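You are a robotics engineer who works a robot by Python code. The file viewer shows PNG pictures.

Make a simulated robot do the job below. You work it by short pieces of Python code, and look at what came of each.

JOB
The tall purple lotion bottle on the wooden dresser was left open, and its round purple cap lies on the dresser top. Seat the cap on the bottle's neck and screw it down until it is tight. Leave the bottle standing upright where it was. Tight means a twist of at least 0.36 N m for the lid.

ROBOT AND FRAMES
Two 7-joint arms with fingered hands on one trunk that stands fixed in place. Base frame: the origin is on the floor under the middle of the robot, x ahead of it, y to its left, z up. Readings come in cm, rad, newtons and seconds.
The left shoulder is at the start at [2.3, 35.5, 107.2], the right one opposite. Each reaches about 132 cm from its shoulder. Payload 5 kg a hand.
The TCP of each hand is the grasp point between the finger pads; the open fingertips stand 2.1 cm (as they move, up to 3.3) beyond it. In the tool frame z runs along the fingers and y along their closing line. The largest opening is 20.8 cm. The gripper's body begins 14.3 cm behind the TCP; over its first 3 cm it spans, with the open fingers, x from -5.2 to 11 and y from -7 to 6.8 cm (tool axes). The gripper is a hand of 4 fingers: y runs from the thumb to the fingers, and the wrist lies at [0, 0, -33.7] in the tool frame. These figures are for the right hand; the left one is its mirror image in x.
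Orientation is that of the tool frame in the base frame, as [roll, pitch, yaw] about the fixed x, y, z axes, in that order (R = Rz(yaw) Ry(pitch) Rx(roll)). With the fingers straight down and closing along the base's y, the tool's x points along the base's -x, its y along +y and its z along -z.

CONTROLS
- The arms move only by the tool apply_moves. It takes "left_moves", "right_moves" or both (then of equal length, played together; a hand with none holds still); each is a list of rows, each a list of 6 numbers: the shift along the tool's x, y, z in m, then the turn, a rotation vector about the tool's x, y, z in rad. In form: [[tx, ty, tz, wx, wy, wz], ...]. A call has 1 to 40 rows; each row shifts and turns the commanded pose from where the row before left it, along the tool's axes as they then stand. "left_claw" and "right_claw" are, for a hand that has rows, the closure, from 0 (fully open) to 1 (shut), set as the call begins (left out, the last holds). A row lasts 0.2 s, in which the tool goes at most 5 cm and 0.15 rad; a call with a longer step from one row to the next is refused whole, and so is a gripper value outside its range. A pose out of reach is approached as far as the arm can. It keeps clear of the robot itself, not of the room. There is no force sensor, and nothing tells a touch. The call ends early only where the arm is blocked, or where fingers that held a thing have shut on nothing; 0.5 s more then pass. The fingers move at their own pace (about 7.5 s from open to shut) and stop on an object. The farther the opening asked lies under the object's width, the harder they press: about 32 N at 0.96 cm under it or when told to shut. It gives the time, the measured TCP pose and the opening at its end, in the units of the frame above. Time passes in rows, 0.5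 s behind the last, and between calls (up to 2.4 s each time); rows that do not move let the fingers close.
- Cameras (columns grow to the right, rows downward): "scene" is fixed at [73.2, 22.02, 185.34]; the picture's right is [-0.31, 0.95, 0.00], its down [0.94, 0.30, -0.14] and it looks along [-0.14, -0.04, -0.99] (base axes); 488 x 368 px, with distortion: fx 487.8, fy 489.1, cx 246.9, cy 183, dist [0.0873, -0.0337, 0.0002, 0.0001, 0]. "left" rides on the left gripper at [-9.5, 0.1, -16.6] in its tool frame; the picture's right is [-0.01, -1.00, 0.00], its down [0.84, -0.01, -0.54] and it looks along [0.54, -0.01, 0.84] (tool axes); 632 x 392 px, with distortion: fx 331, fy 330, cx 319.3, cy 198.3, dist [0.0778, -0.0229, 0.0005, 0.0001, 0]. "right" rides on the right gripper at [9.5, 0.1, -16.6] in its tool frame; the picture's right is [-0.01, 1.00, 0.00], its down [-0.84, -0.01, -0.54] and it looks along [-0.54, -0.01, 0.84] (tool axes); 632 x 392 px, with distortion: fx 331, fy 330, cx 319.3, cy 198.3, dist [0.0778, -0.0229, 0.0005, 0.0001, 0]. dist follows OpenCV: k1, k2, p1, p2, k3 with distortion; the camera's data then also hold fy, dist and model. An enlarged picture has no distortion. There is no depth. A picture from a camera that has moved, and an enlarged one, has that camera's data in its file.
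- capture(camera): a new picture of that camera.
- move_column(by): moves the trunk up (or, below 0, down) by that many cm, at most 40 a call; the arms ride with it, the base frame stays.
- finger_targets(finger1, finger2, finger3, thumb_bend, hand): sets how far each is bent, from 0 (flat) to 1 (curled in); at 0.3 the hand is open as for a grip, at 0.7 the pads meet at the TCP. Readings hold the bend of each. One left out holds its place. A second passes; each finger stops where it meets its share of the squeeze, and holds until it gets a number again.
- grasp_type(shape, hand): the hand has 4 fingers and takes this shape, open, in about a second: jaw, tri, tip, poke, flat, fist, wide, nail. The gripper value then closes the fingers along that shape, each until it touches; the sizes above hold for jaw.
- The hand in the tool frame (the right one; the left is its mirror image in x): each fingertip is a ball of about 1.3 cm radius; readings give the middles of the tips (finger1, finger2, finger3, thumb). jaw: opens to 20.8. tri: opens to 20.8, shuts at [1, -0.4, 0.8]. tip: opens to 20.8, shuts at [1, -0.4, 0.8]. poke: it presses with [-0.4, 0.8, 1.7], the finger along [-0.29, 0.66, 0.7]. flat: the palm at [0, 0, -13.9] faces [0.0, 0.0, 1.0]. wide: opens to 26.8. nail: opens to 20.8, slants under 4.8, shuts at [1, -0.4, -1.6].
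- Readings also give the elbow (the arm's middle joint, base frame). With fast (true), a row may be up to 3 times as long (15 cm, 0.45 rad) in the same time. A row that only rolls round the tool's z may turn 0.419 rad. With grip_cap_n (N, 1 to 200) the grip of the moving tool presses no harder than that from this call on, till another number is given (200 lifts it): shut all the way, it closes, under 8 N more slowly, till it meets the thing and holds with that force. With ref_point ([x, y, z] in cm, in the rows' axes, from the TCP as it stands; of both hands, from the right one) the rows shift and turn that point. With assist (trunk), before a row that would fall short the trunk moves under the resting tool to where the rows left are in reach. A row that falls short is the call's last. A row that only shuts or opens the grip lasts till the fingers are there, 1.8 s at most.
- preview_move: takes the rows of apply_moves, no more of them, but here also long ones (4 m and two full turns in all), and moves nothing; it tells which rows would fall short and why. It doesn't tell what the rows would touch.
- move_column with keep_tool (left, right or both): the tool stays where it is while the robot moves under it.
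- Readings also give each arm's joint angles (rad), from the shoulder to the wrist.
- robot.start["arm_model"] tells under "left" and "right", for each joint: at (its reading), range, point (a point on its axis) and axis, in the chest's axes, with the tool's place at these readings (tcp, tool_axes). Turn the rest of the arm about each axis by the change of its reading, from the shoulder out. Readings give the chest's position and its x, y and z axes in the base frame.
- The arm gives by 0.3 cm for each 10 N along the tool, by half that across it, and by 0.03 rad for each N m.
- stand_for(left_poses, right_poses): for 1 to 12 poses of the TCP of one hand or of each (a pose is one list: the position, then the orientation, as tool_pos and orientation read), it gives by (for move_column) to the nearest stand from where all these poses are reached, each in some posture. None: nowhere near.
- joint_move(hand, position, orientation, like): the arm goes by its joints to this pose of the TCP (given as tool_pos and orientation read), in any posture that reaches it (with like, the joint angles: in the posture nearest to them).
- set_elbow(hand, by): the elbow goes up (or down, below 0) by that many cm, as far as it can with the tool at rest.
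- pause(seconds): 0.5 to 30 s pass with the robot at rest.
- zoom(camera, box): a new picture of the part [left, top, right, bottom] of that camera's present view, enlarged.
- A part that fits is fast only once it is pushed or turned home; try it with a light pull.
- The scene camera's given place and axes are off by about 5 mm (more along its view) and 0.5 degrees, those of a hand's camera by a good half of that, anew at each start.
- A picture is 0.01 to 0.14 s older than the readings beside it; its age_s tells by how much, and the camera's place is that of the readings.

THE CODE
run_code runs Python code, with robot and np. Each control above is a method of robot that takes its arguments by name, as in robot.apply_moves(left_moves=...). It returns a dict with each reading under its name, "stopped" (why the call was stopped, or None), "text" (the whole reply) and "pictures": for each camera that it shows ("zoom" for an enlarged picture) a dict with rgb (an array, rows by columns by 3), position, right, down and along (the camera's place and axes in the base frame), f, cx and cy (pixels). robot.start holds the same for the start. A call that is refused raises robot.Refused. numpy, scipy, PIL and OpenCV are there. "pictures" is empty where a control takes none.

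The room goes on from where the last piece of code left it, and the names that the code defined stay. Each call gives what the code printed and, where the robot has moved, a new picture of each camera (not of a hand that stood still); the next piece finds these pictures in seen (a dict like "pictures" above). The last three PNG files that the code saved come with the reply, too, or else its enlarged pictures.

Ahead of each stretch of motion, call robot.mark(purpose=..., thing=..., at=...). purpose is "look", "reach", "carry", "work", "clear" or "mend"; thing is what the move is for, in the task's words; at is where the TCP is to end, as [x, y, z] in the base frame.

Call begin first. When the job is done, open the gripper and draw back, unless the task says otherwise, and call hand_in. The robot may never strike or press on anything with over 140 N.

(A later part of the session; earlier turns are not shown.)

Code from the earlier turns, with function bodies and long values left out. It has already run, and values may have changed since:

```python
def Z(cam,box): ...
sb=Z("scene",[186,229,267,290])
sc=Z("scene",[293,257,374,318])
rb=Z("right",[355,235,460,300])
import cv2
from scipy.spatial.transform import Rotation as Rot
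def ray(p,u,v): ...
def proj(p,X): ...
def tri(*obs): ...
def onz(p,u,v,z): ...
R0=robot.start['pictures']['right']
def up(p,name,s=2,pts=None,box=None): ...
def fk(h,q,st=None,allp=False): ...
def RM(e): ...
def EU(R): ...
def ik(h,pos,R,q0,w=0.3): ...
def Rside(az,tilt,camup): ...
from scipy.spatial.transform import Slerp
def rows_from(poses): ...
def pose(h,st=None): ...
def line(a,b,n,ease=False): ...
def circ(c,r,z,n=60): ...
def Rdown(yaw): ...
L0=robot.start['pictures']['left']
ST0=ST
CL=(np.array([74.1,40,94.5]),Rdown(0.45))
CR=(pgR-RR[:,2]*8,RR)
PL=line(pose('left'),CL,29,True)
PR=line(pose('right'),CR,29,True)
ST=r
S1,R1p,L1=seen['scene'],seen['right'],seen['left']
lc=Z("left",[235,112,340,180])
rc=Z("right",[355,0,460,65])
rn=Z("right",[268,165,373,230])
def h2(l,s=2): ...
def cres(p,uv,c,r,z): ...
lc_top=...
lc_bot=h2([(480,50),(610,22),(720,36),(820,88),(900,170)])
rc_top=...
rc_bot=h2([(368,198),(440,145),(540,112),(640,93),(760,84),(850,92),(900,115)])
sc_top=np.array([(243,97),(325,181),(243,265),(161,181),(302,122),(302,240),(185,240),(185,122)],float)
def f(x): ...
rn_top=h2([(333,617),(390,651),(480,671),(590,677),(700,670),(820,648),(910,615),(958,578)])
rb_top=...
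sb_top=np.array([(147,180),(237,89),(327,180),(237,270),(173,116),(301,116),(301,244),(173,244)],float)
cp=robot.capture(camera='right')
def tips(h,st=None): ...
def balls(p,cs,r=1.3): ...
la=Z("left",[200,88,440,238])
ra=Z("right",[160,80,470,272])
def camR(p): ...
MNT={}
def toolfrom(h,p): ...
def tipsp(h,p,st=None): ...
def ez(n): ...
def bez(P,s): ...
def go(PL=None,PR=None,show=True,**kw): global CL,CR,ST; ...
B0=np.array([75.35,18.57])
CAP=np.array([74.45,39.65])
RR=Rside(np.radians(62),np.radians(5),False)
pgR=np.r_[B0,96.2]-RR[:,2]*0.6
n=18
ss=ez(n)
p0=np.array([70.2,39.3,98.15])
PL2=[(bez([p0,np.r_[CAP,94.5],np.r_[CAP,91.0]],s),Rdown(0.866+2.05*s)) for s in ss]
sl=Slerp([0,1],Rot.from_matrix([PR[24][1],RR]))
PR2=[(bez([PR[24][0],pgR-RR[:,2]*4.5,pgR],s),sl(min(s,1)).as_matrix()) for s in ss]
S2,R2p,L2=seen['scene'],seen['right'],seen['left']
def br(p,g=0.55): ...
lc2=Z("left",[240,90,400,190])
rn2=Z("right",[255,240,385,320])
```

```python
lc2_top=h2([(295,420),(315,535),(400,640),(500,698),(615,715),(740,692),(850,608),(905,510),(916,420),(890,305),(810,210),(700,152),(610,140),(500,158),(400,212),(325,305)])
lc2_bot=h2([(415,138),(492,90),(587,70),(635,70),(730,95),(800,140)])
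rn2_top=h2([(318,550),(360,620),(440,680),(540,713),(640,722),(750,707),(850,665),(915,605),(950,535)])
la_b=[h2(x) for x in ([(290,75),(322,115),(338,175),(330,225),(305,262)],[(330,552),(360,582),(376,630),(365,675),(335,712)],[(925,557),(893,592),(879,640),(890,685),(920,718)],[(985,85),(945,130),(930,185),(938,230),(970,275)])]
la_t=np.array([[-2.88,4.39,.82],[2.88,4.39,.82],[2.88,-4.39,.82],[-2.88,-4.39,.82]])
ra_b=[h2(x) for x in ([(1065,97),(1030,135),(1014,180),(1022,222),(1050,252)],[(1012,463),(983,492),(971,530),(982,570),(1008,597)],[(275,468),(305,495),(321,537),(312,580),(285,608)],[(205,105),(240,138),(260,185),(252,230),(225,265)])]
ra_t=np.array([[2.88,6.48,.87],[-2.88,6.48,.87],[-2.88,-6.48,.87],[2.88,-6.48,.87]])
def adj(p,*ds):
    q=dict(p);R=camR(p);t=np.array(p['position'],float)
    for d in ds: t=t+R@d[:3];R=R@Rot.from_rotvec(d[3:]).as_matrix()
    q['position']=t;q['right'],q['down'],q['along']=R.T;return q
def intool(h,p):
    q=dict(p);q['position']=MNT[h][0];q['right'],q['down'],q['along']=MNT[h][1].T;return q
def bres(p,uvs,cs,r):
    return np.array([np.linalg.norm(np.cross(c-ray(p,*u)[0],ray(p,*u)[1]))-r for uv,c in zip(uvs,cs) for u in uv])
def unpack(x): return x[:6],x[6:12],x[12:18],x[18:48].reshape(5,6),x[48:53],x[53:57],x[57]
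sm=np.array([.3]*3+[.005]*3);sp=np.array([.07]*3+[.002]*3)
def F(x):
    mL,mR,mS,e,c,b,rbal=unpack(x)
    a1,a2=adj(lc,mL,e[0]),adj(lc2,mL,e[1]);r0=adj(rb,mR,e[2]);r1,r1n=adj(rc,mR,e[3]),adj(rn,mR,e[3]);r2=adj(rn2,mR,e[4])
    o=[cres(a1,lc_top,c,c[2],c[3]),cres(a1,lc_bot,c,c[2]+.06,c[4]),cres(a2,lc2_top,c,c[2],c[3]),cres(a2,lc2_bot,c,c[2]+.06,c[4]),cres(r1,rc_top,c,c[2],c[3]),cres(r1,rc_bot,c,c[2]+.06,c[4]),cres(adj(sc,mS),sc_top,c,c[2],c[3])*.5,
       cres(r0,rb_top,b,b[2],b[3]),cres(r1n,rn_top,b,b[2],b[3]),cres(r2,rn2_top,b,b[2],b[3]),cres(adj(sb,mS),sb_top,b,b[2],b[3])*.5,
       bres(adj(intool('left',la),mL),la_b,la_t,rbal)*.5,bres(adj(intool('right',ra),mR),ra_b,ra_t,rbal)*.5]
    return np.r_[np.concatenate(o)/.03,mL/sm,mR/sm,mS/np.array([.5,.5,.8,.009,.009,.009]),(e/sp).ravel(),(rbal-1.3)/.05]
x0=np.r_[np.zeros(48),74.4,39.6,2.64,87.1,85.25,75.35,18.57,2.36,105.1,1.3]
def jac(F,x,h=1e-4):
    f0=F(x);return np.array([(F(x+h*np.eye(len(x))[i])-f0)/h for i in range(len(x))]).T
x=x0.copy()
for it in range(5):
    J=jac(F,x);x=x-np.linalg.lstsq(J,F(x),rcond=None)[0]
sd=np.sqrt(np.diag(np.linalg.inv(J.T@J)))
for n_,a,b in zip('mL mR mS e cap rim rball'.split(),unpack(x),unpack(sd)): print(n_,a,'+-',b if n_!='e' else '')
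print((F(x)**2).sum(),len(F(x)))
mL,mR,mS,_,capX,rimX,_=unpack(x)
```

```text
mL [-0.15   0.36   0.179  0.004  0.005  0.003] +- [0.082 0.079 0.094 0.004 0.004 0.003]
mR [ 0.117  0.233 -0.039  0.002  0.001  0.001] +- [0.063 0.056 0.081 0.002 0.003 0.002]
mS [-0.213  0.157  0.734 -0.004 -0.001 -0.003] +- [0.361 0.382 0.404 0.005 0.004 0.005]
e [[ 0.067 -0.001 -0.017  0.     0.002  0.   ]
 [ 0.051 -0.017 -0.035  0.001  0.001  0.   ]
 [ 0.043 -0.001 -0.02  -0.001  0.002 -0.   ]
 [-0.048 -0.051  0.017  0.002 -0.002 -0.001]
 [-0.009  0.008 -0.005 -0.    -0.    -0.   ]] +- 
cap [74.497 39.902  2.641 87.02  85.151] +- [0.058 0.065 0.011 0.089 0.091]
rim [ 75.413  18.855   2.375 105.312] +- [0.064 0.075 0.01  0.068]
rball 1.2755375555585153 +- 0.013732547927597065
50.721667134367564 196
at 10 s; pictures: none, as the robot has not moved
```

```python
yawL=2.917
CL=(np.array([74.22,39.86,90.82]),Rdown(yawL));CR=(np.array([75.03,18.19,96.35]),RR);HOME_R=CR
tgt=(np.array([74.50,39.90,87.6]),Rdown(yawL))
robot.mark(purpose="reach",thing="the purple cap (left hand) and the lotion bottle (right hand)",at=[74.5,39.9,87.6])
go(line(CL,tgt,7,True),[CR]*8,right_claw=1.0)
ST=robot.apply_moves(left_moves=[[0]*6],left_claw=1.0,grip_cap_n=12);print(ST['text'])
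```

```text
time: 11.9
left_tool_pos: [74.68, 39.77, 87.75]
left_orientation: [3.139, 0.004, 2.918]
left_width: 4.89
left_shape: jaw
left_bend: [0.6, 0.6, 0.61, 0.61]
left_fingertips: [[-2.86, 3.76, 0.86], [2.88, 3.86, 0.84], [2.91, -3.71, 0.81], [-2.8, -3.74, 0.93]]
left_joint angles: [-0.946, 2.423, 0.944, 1.599, -1.126, 1.384, -1.101]
left_elbow: [36.62, 66.99, 128.79]
right_tool_pos: [74.96, 18.17, 96.4]
right_orientation: [3.122, 1.478, -2.078]
right_width: 5.72
right_shape: jaw
right_bend: [0.59, 0.59, 0.59, 0.59]
right_fingertips: [[2.93, 4.12, 0.93], [-2.92, 4.27, 0.97], [-2.88, -4.21, 0.76], [2.95, -4.17, 0.84]]
right_joint angles: [1.145, 0.466, -1.216, 1.923, -2.552, 0.438, 2.206]
right_elbow: [45.5, -55.16, 88.38]
left joints allow a turn about the tool's z of: [1.92, -4.189]
right joints allow a turn about the tool's z of: [1.92, -5.585]
trunk travel left (down, up): [-45.0, 17.1]
chest position: [0.35, -0.03, 107.25]
chest axes: [[0.9999, 0.0, -0.0122], [0.0, 1.0, 0.0], [0.0122, 0.0, 0.9999]]
time: 13.6
left_tool_pos: [74.69, 39.77, 87.73]
left_orientation: [3.139, 0.005, 2.918]
left_width: 2.06
left_shape: jaw
left_bend: [0.67, 0.67, 0.66, 0.66]
left_fingertips: [[-2.98, 2.1, 0.67], [2.87, 2.25, 0.81], [2.89, -2.28, 0.76], [-2.98, -2.03, 0.75]]
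left_joint angles: [-0.946, 2.423, 0.944, 1.599, -1.126, 1.382, -1.101]
left_elbow: [36.62, 66.99, 128.79]
right_tool_pos: [75.06, 18.21, 96.33]
right_orientation: [3.136, 1.48, -2.067]
right_width: 5.75
right_shape: jaw
right_bend: [0.6, 0.59, 0.6, 0.59]
right_fingertips: [[2.93, 4.02, 0.74], [-2.89, 4.09, 0.75], [-2.95, -4.04, 0.8], [2.92, -3.93, 0.77]]
right_joint angles: [1.145, 0.464, -1.216, 1.923, -2.553, 0.438, 2.206]
right_elbow: [45.5, -55.16, 88.38]
left joints allow a turn about the tool's z of: [1.92, -4.189]
trunk travel left (down, up): [-45.0, 17.1]
chest position: [0.35, -0.03, 107.24]
chest axes: [[0.9999, 0.0, -0.0122], [0.0, 1.0, 0.0], [0.0122, 0.0, 0.9999]]
at 14 s; pictures: scene, right, left
```

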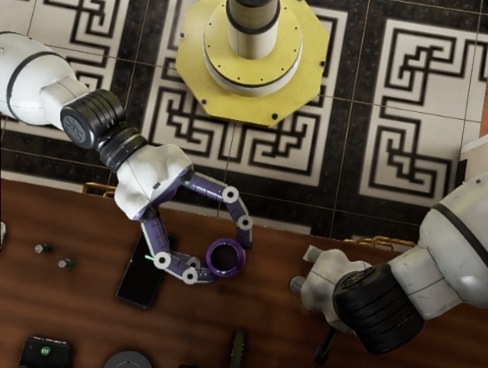

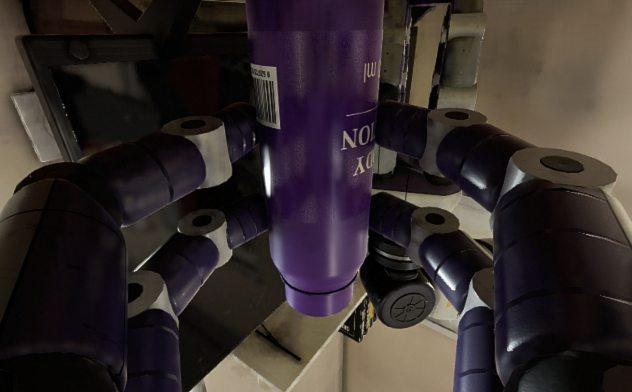

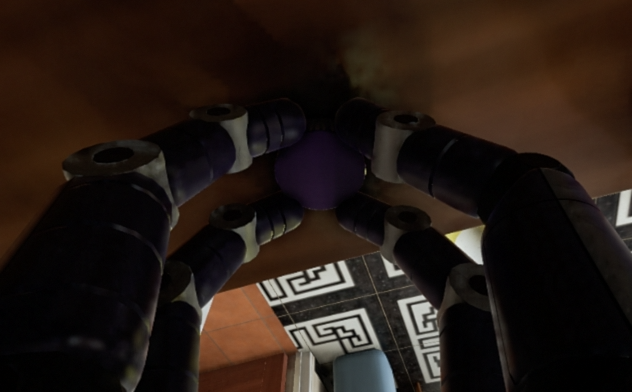

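```python
ST3=ST
lc3=Z("left",[225,105,415,222]);rn3=Z("right",[255,240,385,320]);sb3=Z("scene",[176,215,276,290])
print(toolfrom('left',lc3)[0],toolfrom('right',rn3)[0])
up(br(adj(lc3,mL)),'a.png',2,np.vstack([circ(capX,2.64,capX[3]),circ(capX,2.7,capX[4]),balls(lc3,tipsp('left',lc3),1.28)]));up(br(adj(rn3,mR)),'b.png',2,circ(rimX,rimX[2],rimX[3]));up(adj(sb3,mS),'c.png',2,np.vstack([circ(rimX,rimX[2],rimX[3]),balls(sb3,tips('right'),1.28)]))
```

```text
[74.524 39.704 87.724] [75.054 18.29  96.505]
at 14 s; pictures: a.png, b.png, c.png
```

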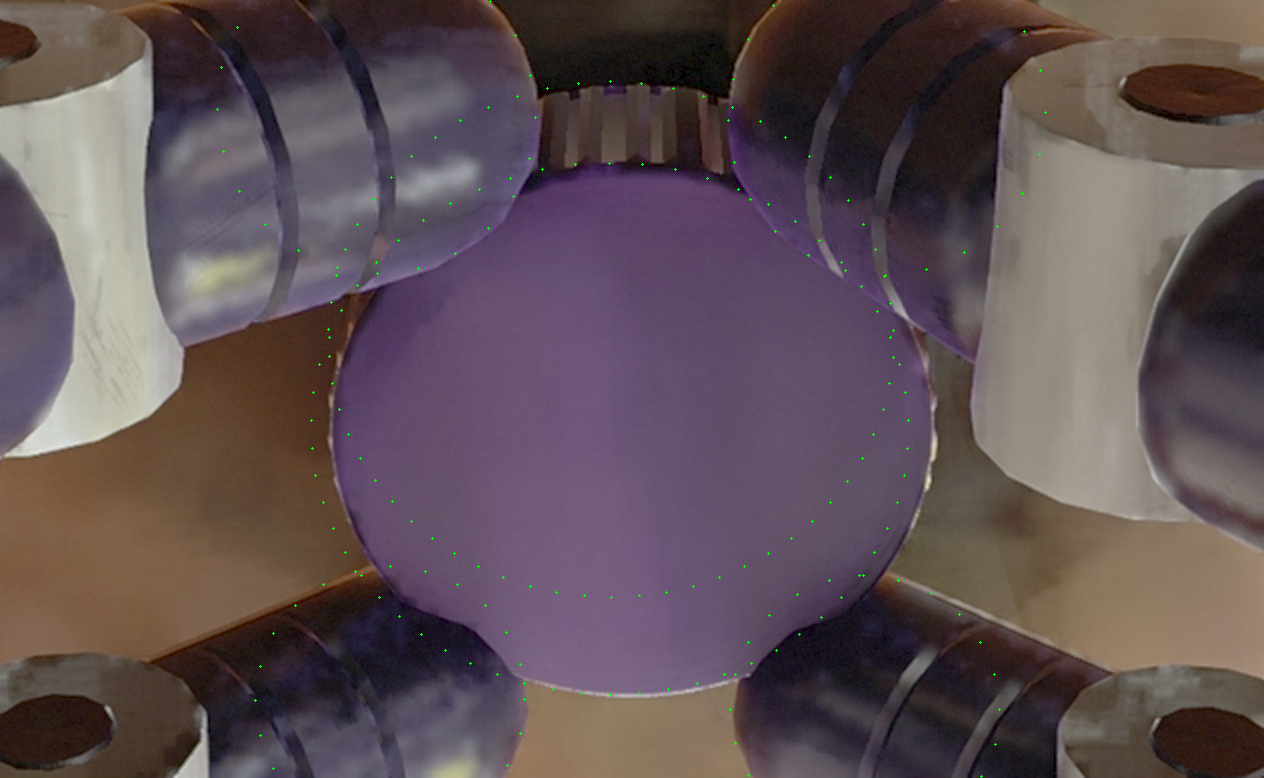

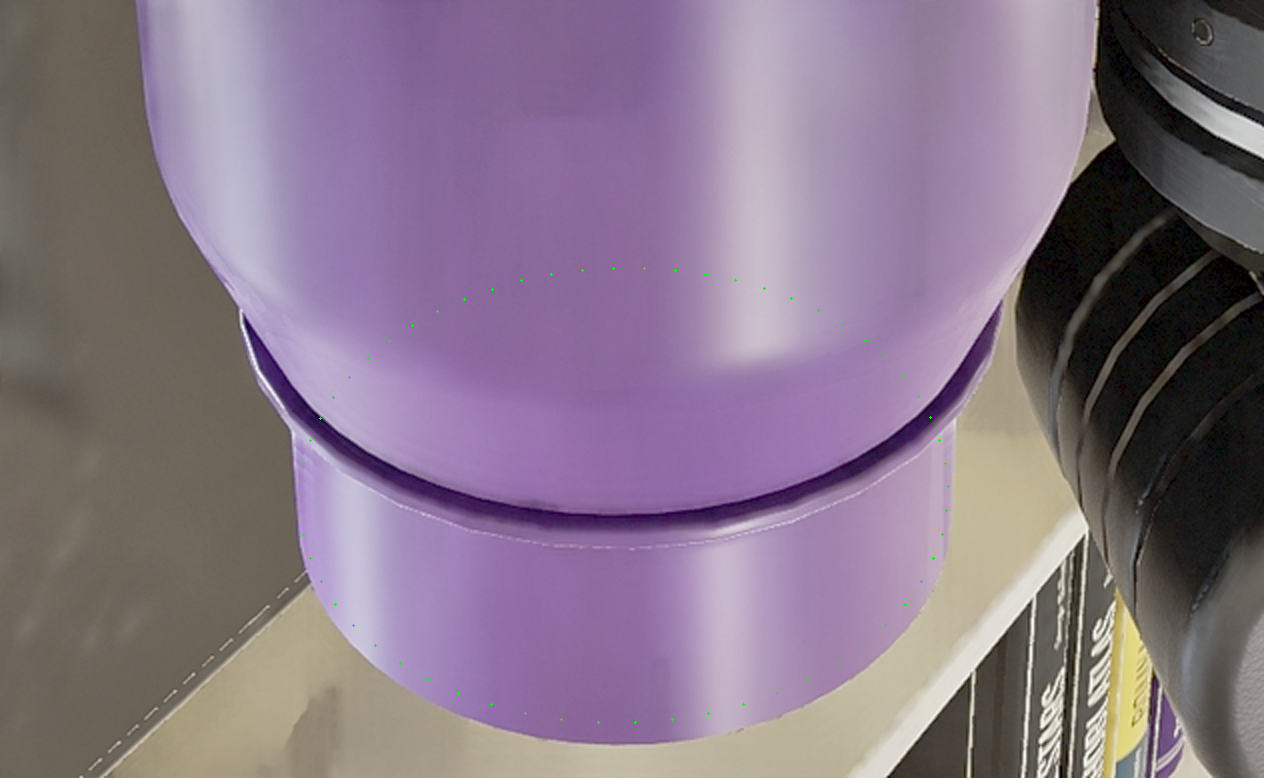

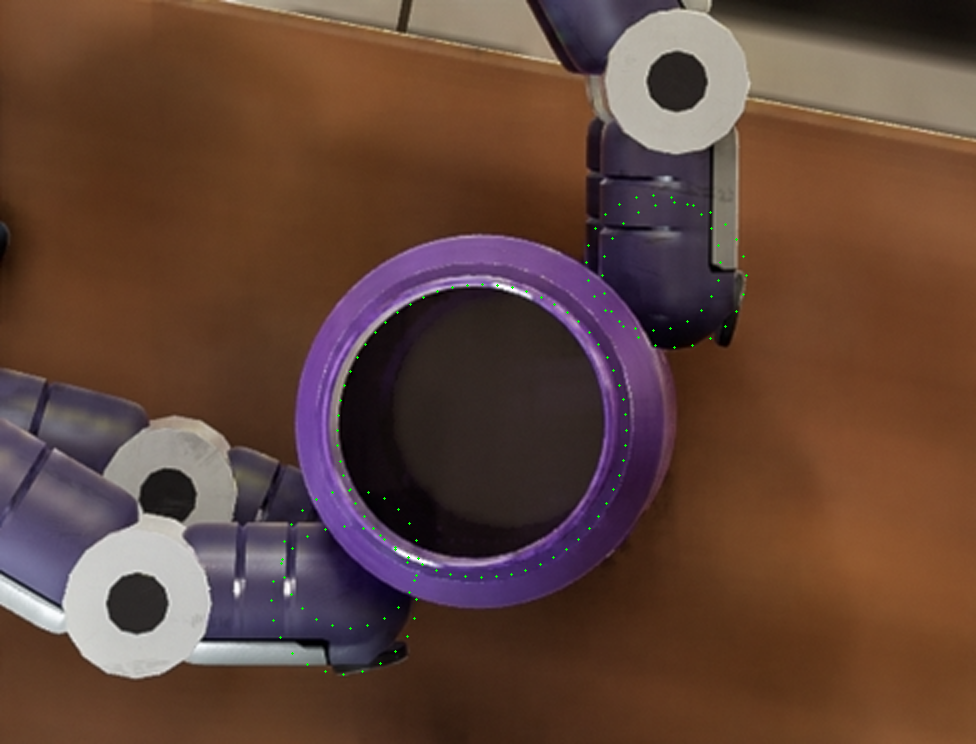

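```python
W=np.array([73.0,31.5]);Bg=np.array([75.30,18.63])
CL=(np.array([74.62,39.75,87.72]),Rdown(yawL))
def sm_(t): t=np.clip(t,0,1);return t*t*(3-2*t)
n=31
v=np.minimum(1,np.minimum(np.arange(1,n+1),np.arange(n,0,-1))/4.5);sy=np.r_[0,np.cumsum(v)]/v.sum();DY=3.9
print('max step',DY/v.sum())
PL3=[];PR3=[]
for i in range(n+1):
    t=i/n
    PL3.append((np.r_[CL[0][:2]+(W-CL[0][:2])*sm_((t-.5)/.5),CL[0][2]+(110.5-CL[0][2])*sm_(t/.75)],Rdown(yawL+DY*sy[i])))
    PR3.append((CR[0]+np.r_[(W-Bg)*sm_((t-.38)/.62),1.2*sm_((t-.25)/.2)],RR))
for i in range(10,n+1,3): print(i,np.linalg.norm(PL3[i][0][:2]-(PR3[i][0][:2]-CR[0][:2]+Bg)).round(1),(PL3[i][0][2]-2.6-(PR3[i][0][2]-CR[0][2]+105.3)).round(1))
robot.mark(purpose="carry",thing="the purple cap, to above the bottle's neck",at=[73.0,31.5,110.5])
go(PL3,PR3);yawL+=DY;print(CL[0],CR[0])
```

```text
max step 0.14210526315789473
10 21.1 -11.5
13 21.0 -7.9
16 19.5 -3.9
19 16.0 -0.6
22 10.9 1.2
25 5.7 1.4
28 1.7 1.4
31 0.0 1.4
time: 20.3
left_tool_pos: [72.74, 31.62, 110.37]
left_orientation: [-3.139, -0.004, 0.527]
left_width: 1.98
left_shape: jaw
left_bend: [0.67, 0.67, 0.66, 0.66]
left_fingertips: [[-2.98, 2.1, 0.67], [2.87, 2.25, 0.81], [2.89, -2.28, 0.76], [-3.05, -1.96, 0.81]]
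left_joint angles: [-0.829, 2.562, 1.168, 1.408, -0.995, 1.705, 2.841]
left_elbow: [36.6, 60.57, 135.73]
right_tool_pos: [72.84, 31.09, 97.49]
right_orientation: [3.125, 1.478, -2.076]
right_width: 5.75
right_shape: jaw
right_bend: [0.6, 0.59, 0.6, 0.59]
right_fingertips: [[2.93, 4.02, 0.74], [-2.89, 4.09, 0.75], [-2.95, -4.04, 0.8], [2.99, -3.96, 0.82]]
right_joint angles: [1.119, 0.206, -1.194, 1.813, -2.695, 0.571, 2.246]
right_elbow: [48.27, -42.66, 85.98]
left joints allow a turn about the tool's z of: [5.934, 0.0]
right joints allow a turn about the tool's z of: [1.745, -5.585]
trunk travel left (down, up): [-45.0, 17.1]
chest position: [0.36, -0.02, 107.26]
chest axes: [[0.9999, 0.0, -0.0123], [0.0, 1.0, -0.0001], [0.0123, 0.0001, 0.9999]]
[ 73.   31.5 110.5] [72.73 31.06 97.55]
at 20 s; pictures: scene, right, left
```

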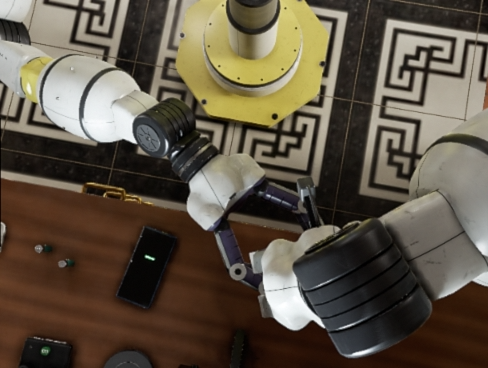

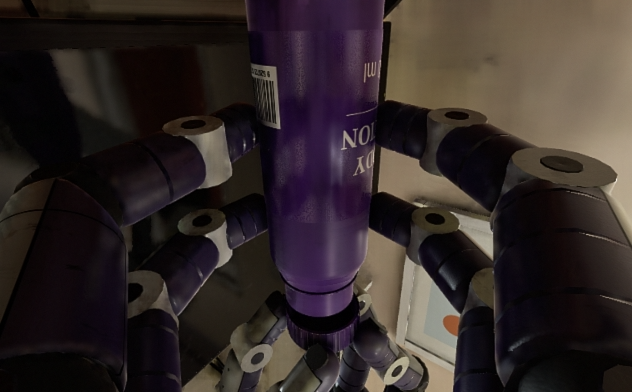

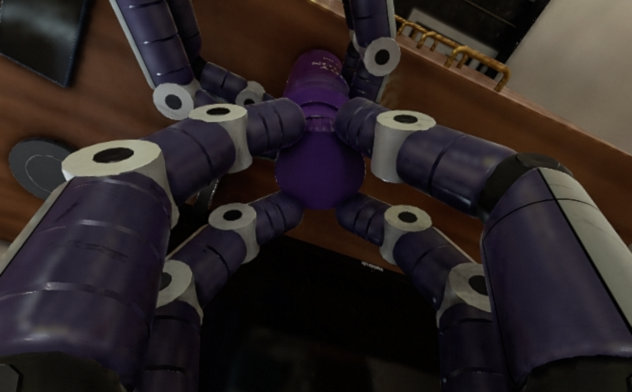

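```python
ST4=ST;R4p,L4=seen['right'],seen['left']
rn4=Z("right",[235,258,405,364]);lc4=Z("left",[205,72,435,215]);lc4b=Z("left",[268,80,373,145])
print(toolfrom('left',lc4)[0],toolfrom('right',rn4)[0],fk('left',ST['left_joint angles'])[0],fk('right',ST['right_joint angles'])[0])
up(br(rn4),'a.png',2);up(br(lc4),'b.png',2);up(br(lc4b),'c.png',2)
```

```text
[ 72.906  31.453 110.431] [72.977 31.019 97.66 ] [ 72.812  31.609 110.386] [72.899 30.959 97.37 ]
at 20 s; pictures: a.png, b.png, c.png
```

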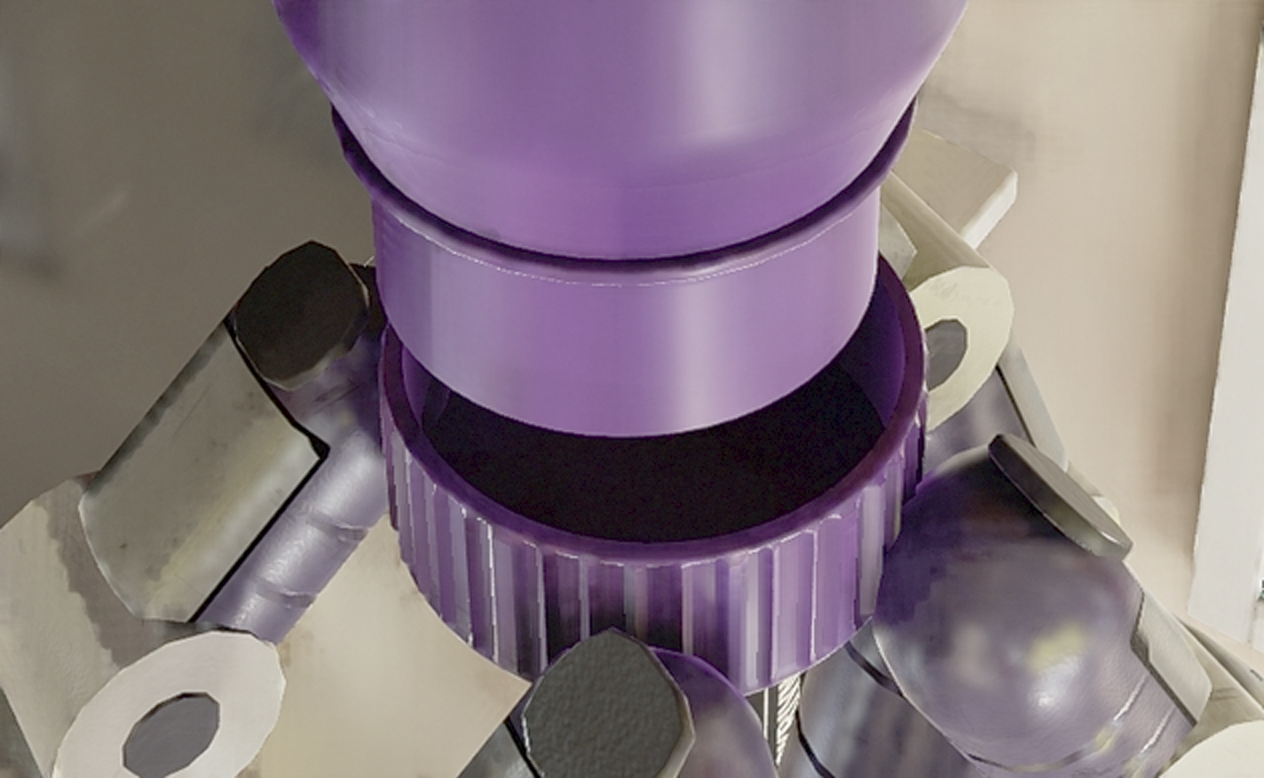

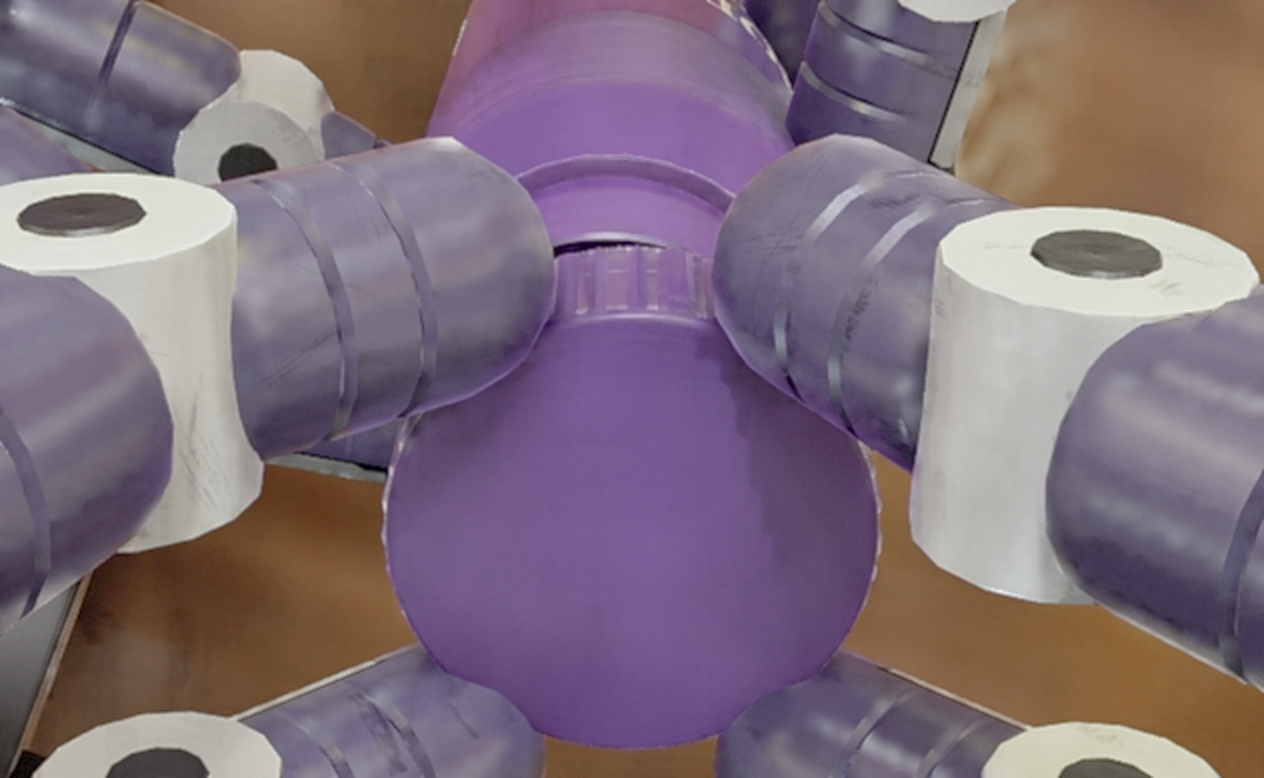

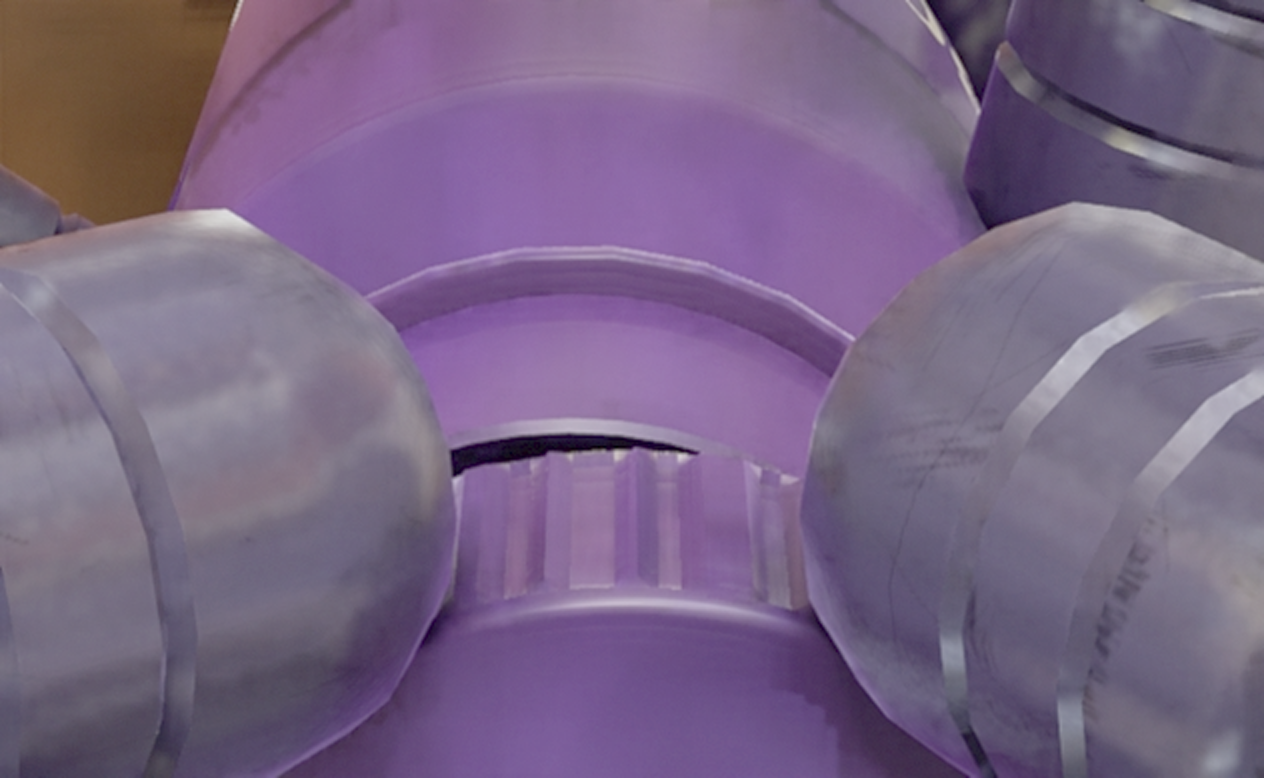

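```python
n_r=h2([(385,318),(420,368),(480,408),(550,430),(628,437),(710,429),(785,398),(840,352),(872,295)])
c_in_r=h2([(402,360),(412,415),(460,478),(540,521),(650,541),(760,526),(845,480),(893,415),(906,350),(892,300)])
c_out_r=h2([(383,360),(393,420),(440,488),(530,541),(650,563),(770,545),(860,494),(910,425),(924,350),(905,287)])
c_top_r=h2([(403,560),(450,628),(520,677),(790,679),(850,640)])
n_l=h2([(452,434),(510,423),(580,418),(650,425),(720,443)])
c_bot_l=h2([(470,467),(555,450),(640,447),(720,454),(795,477)])
c_top_l=h2([(388,510),(398,590),(425,643),(560,740),(632,749),(705,739),(840,648),(868,585),(876,520),(862,450),(403,445),(635,316),(570,323),(700,324)])
def F2(x):
    nk,cp_,d,H,ri=x[:3],x[3:6],x[6:9],x[9],x[10]
    r=adj(rn4,mR);l=adj(lc4,mL);lb=adj(lc4b,mL);l['position']=l['position']+d;lb['position']=lb['position']+d
    return np.r_[np.r_[cres(r,n_r,nk,2.375,nk[2]),cres(r,c_in_r,cp_,ri,cp_[2]),cres(r,c_out_r,cp_,2.66,cp_[2]),cres(r,c_top_r,cp_,2.66,cp_[2]+H),cres(lb,n_l,nk,2.375,nk[2]),cres(lb,c_bot_l,cp_,2.69,cp_[2]+.05),cres(l,c_top_l,cp_,2.641,cp_[2]+H)]/.02,d/.15]
x=np.array([73,31.5,106.5,72.8,31.6,107.8,0,0,0,1.87,2.47])
for it in range(6):
    J=jac(F2,x);x=x-np.linalg.lstsq(J,F2(x),rcond=None)[0]
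print(x,np.sqrt(np.diag(np.linalg.inv(J.T@J))),(F2(x)**2).mean());print('neck-cap',x[:3]-x[3:6])
X4=x
t,R=toolfrom('left',lc4);print('cap bottom in tool',R.T@(x[3:6]-x[6:9]-t))
nk=x[:3]
up(br(adj(R4p,mR)),'a.png',3,np.vstack([circ(nk,2.375,nk[2])]+[circ(nk,3.25,nk[2]-d) for d in (5,10,15,19)]),box=(200,0,440,392))
l=adj(L4,mL);l['position']=l['position']+x[6:9]
up(br(l),'b.png',6,np.vstack([circ(nk,3.25,nk[2]-d) for d in (4.2,20)]),box=(260,30,380,150))
```

```text
[ 73.232  31.419 106.5    73.081  31.667 107.86    0.111   0.152   0.028   1.91    2.458] [0.021 0.036 0.046 0.019 0.034 0.044 0.022 0.035 0.064 0.018 0.008] 0.6812836563087481
neck-cap [ 0.151 -0.248 -1.36 ]
cap bottom in tool [ 0.073 -0.012  2.6  ]
at 20 s; pictures: a.png, b.png
```

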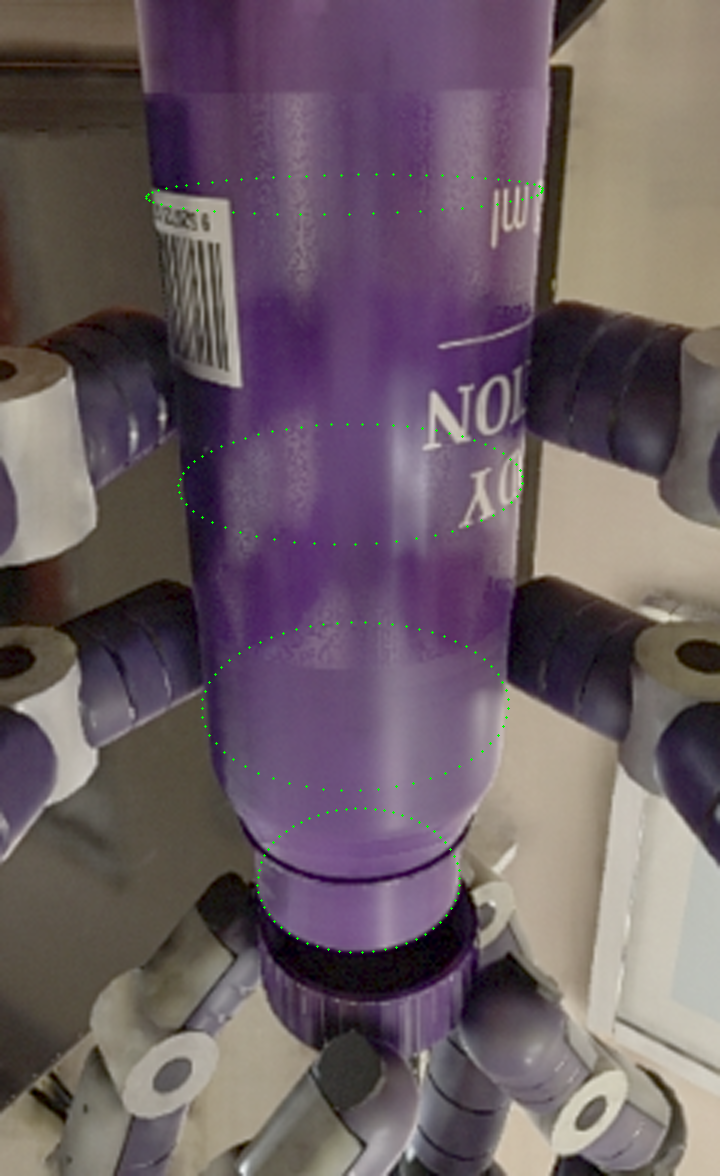

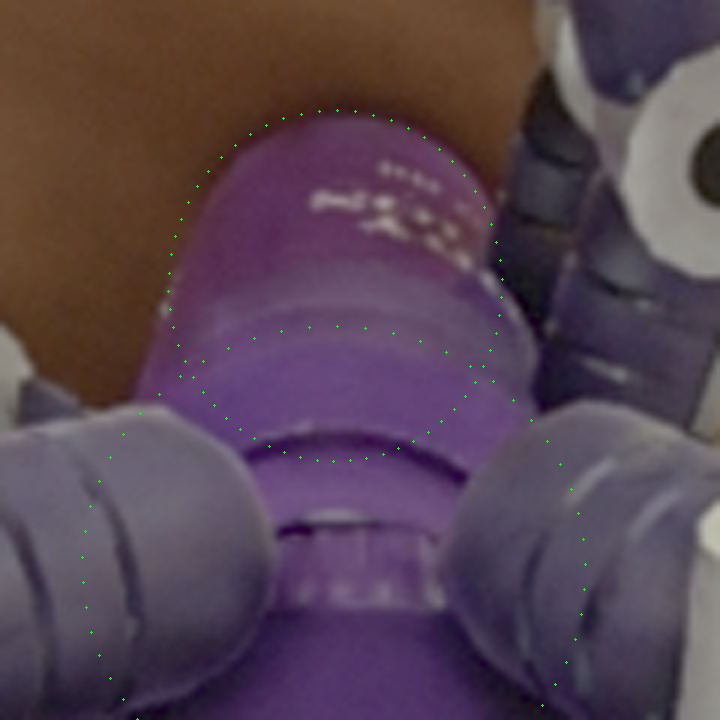

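```python
tgt=(CL[0]+np.array([0.15,-0.25,-1.25]),CL[1])
robot.mark(purpose="carry",thing="the purple cap, onto the bottle's neck",at=[float(v) for v in tgt[0]])
go(line(CL,tgt,4,True))
rn5=Z("right",[235,258,405,364]);lc5b=Z("left",[268,80,373,145])
def show_pred(rn,dc):
    # overlay in the frame of the earlier right picture (the right hand has stood still)
    q=adj(rn4,mR);q['rgb']=rn['rgb'];c=np.r_[X4[:2],X4[2]+dc]
    up(br(q),'a.png',2,np.vstack([circ(X4,2.375,X4[2]),circ(c,2.66,c[2])]))
show_pred(rn5,0.11);up(br(lc5b),'c.png',2)
```

```text
time: 21.6
left_tool_pos: [72.94, 31.35, 109.1]
left_orientation: [-3.14, -0.005, 0.536]
left_width: 2.03
left_shape: jaw
left_bend: [0.67, 0.67, 0.66, 0.66]
left_fingertips: [[-2.98, 2.1, 0.67], [2.87, 2.25, 0.81], [2.89, -2.28, 0.76], [-2.86, -1.97, 0.79]]
left_joint angles: [-0.841, 2.56, 1.169, 1.419, -1.005, 1.691, 2.857]
left_elbow: [36.98, 60.85, 135.55]
right_tool_pos: [72.83, 31.09, 97.51]
right_orientation: [3.127, 1.478, -2.076]
right_width: 5.75
right_shape: jaw
right_bend: [0.6, 0.59, 0.6, 0.59]
right_fingertips: [[2.93, 4.02, 0.74], [-2.89, 4.09, 0.75], [-2.95, -4.04, 0.8], [2.99, -3.96, 0.82]]
right_joint angles: [1.122, 0.206, -1.194, 1.815, -2.691, 0.572, 2.246]
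right_elbow: [48.08, -42.55, 85.95]
left joints allow a turn about the tool's z of: [5.934, 0.0]
trunk travel left (down, up): [-45.0, 17.1]
chest position: [0.38, -0.03, 107.16]
chest axes: [[0.9999, 0.0, -0.0126], [0.0, 1.0, 0.0], [0.0126, 0.0, 0.9999]]
at 22 s; pictures: scene, left, a.png, c.png
```

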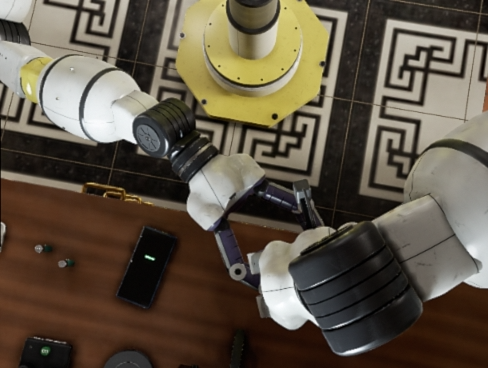

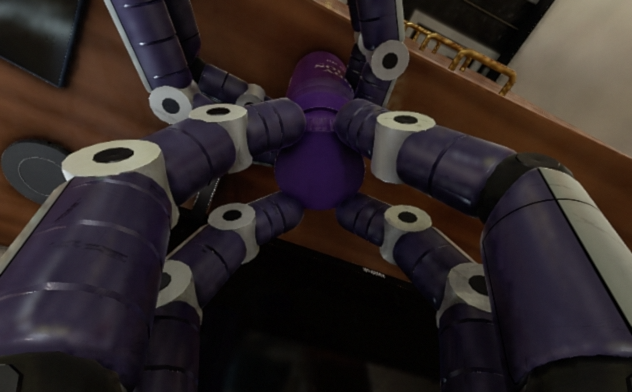

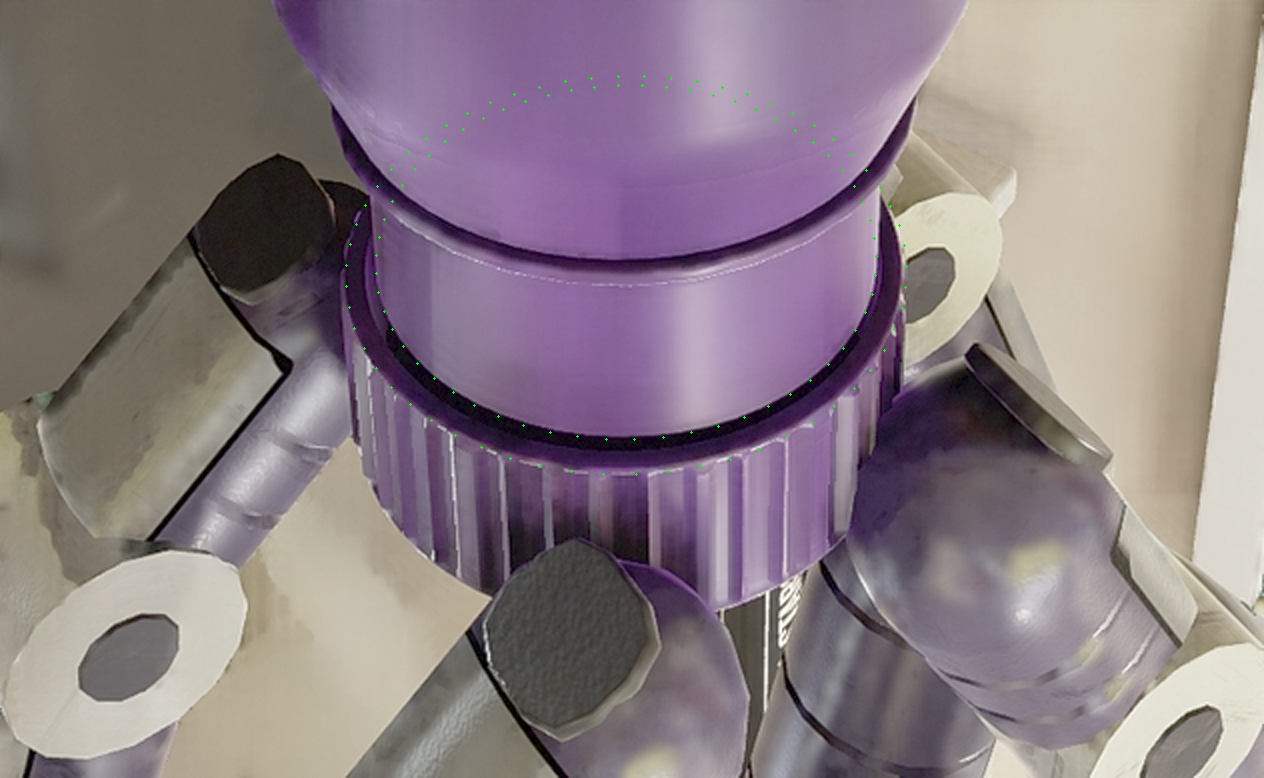

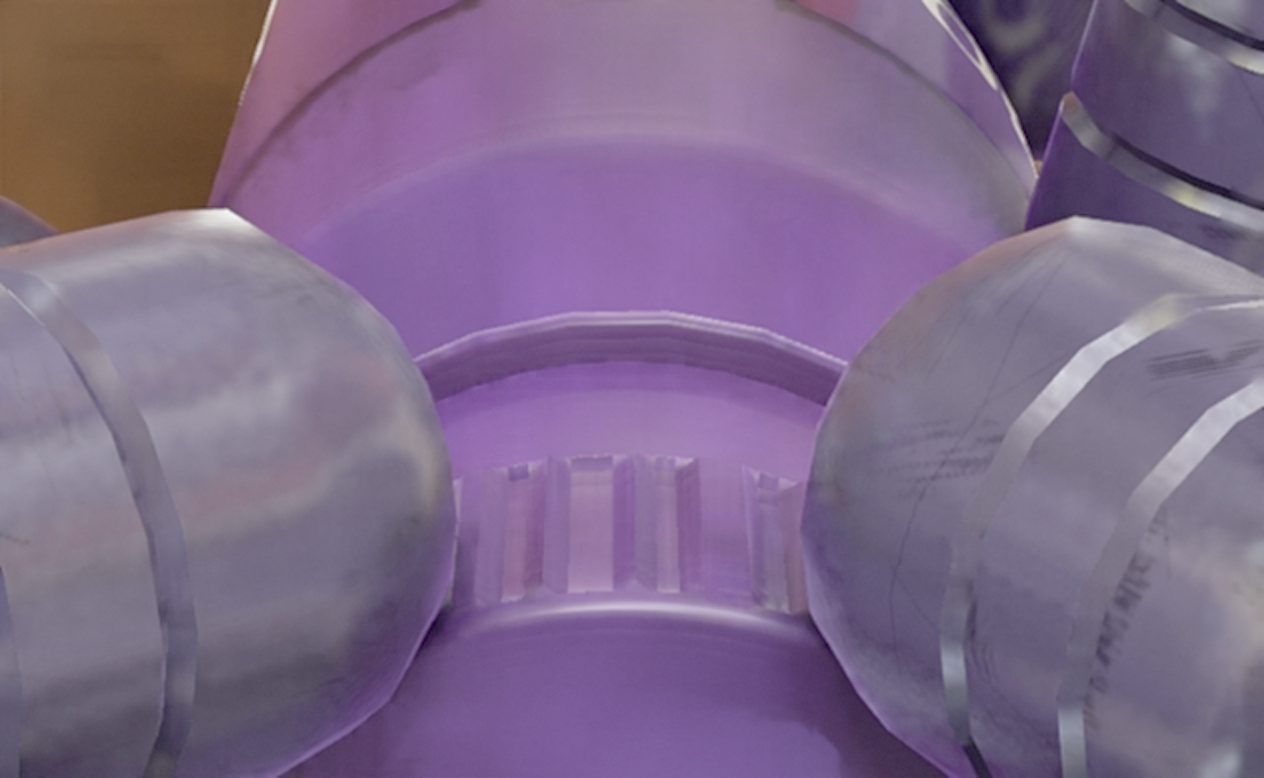

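```python
R5=robot.capture(camera='right')['pictures']['right']
tgt=(CL[0]+np.array([-0.02,0.01,-1.3]),CL[1])
robot.mark(purpose="carry",thing="the purple cap, seated on the bottle's neck",at=[float(v) for v in tgt[0]])
go(line(CL,tgt,5,True))
rn6=Z("right",[235,258,405,364]);lc6b=Z("left",[268,80,373,145]);R6=robot.capture(camera='right')['pictures']['right']
show_pred(rn6,0.11-1.3);up(br(lc6b),'c.png',2)
def shift(a,b,box):
    x0,y0,x1,y1=box;g=lambda p:cv2.GaussianBlur(np.log(cv2.cvtColor(p['rgb'],cv2.COLOR_RGB2GRAY).astype(np.float32)+10),(0,0),1)
    Wm=np.array([[1,0,x0],[0,1,y0]],np.float32)
    try: cc,Wm=cv2.findTransformECC(g(a)[y0:y1,x0:x1],g(b),Wm,cv2.MOTION_TRANSLATION,(3,100,1e-6))
    except Exception: return None
    return np.round([Wm[0,2]-x0,Wm[1,2]-y0,cc],2)
def rep(b,a=None):
    a=a or R5;print('background',shift(a,b,(395,265,455,340)),'barcode',shift(a,b,(254,62,290,135)),'text',shift(a,b,(335,105,372,180)))
rep(R6)
```

```text
time: 23.1
left_tool_pos: [73.04, 31.3, 107.82]
left_orientation: [-3.14, -0.003, 0.536]
left_width: 2.04
left_shape: jaw
left_bend: [0.67, 0.66, 0.66, 0.66]
left_fingertips: [[-2.98, 2.1, 0.67], [2.87, 2.25, 0.81], [2.89, -2.25, 0.77], [-2.86, -1.97, 0.79]]
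left_joint angles: [-0.848, 2.555, 1.159, 1.436, -1.007, 1.672, 2.861]
left_elbow: [36.81, 60.73, 134.8]
right_tool_pos: [72.88, 31.09, 97.49]
right_orientation: [3.107, 1.476, -2.093]
right_width: 5.75
right_shape: jaw
right_bend: [0.6, 0.59, 0.6, 0.59]
right_fingertips: [[2.93, 4.02, 0.74], [-2.89, 4.09, 0.75], [-2.95, -4.04, 0.8], [2.99, -3.96, 0.82]]
right_joint angles: [1.122, 0.206, -1.194, 1.813, -2.69, 0.572, 2.248]
right_elbow: [48.08, -42.55, 85.95]
left joints allow a turn about the tool's z of: [5.934, 0.0]
trunk travel left (down, up): [-45.0, 17.1]
chest position: [0.38, -0.02, 107.16]
chest axes: [[0.9999, 0.0, -0.0126], [0.0, 1.0, -0.0001], [0.0126, 0.0001, 0.9999]]
background [0.24 0.16 0.99] barcode [ 0.04 -0.06  1.  ] text [-0.03  0.09  1.  ]
at 23 s; pictures: scene, left, a.png, c.png
```

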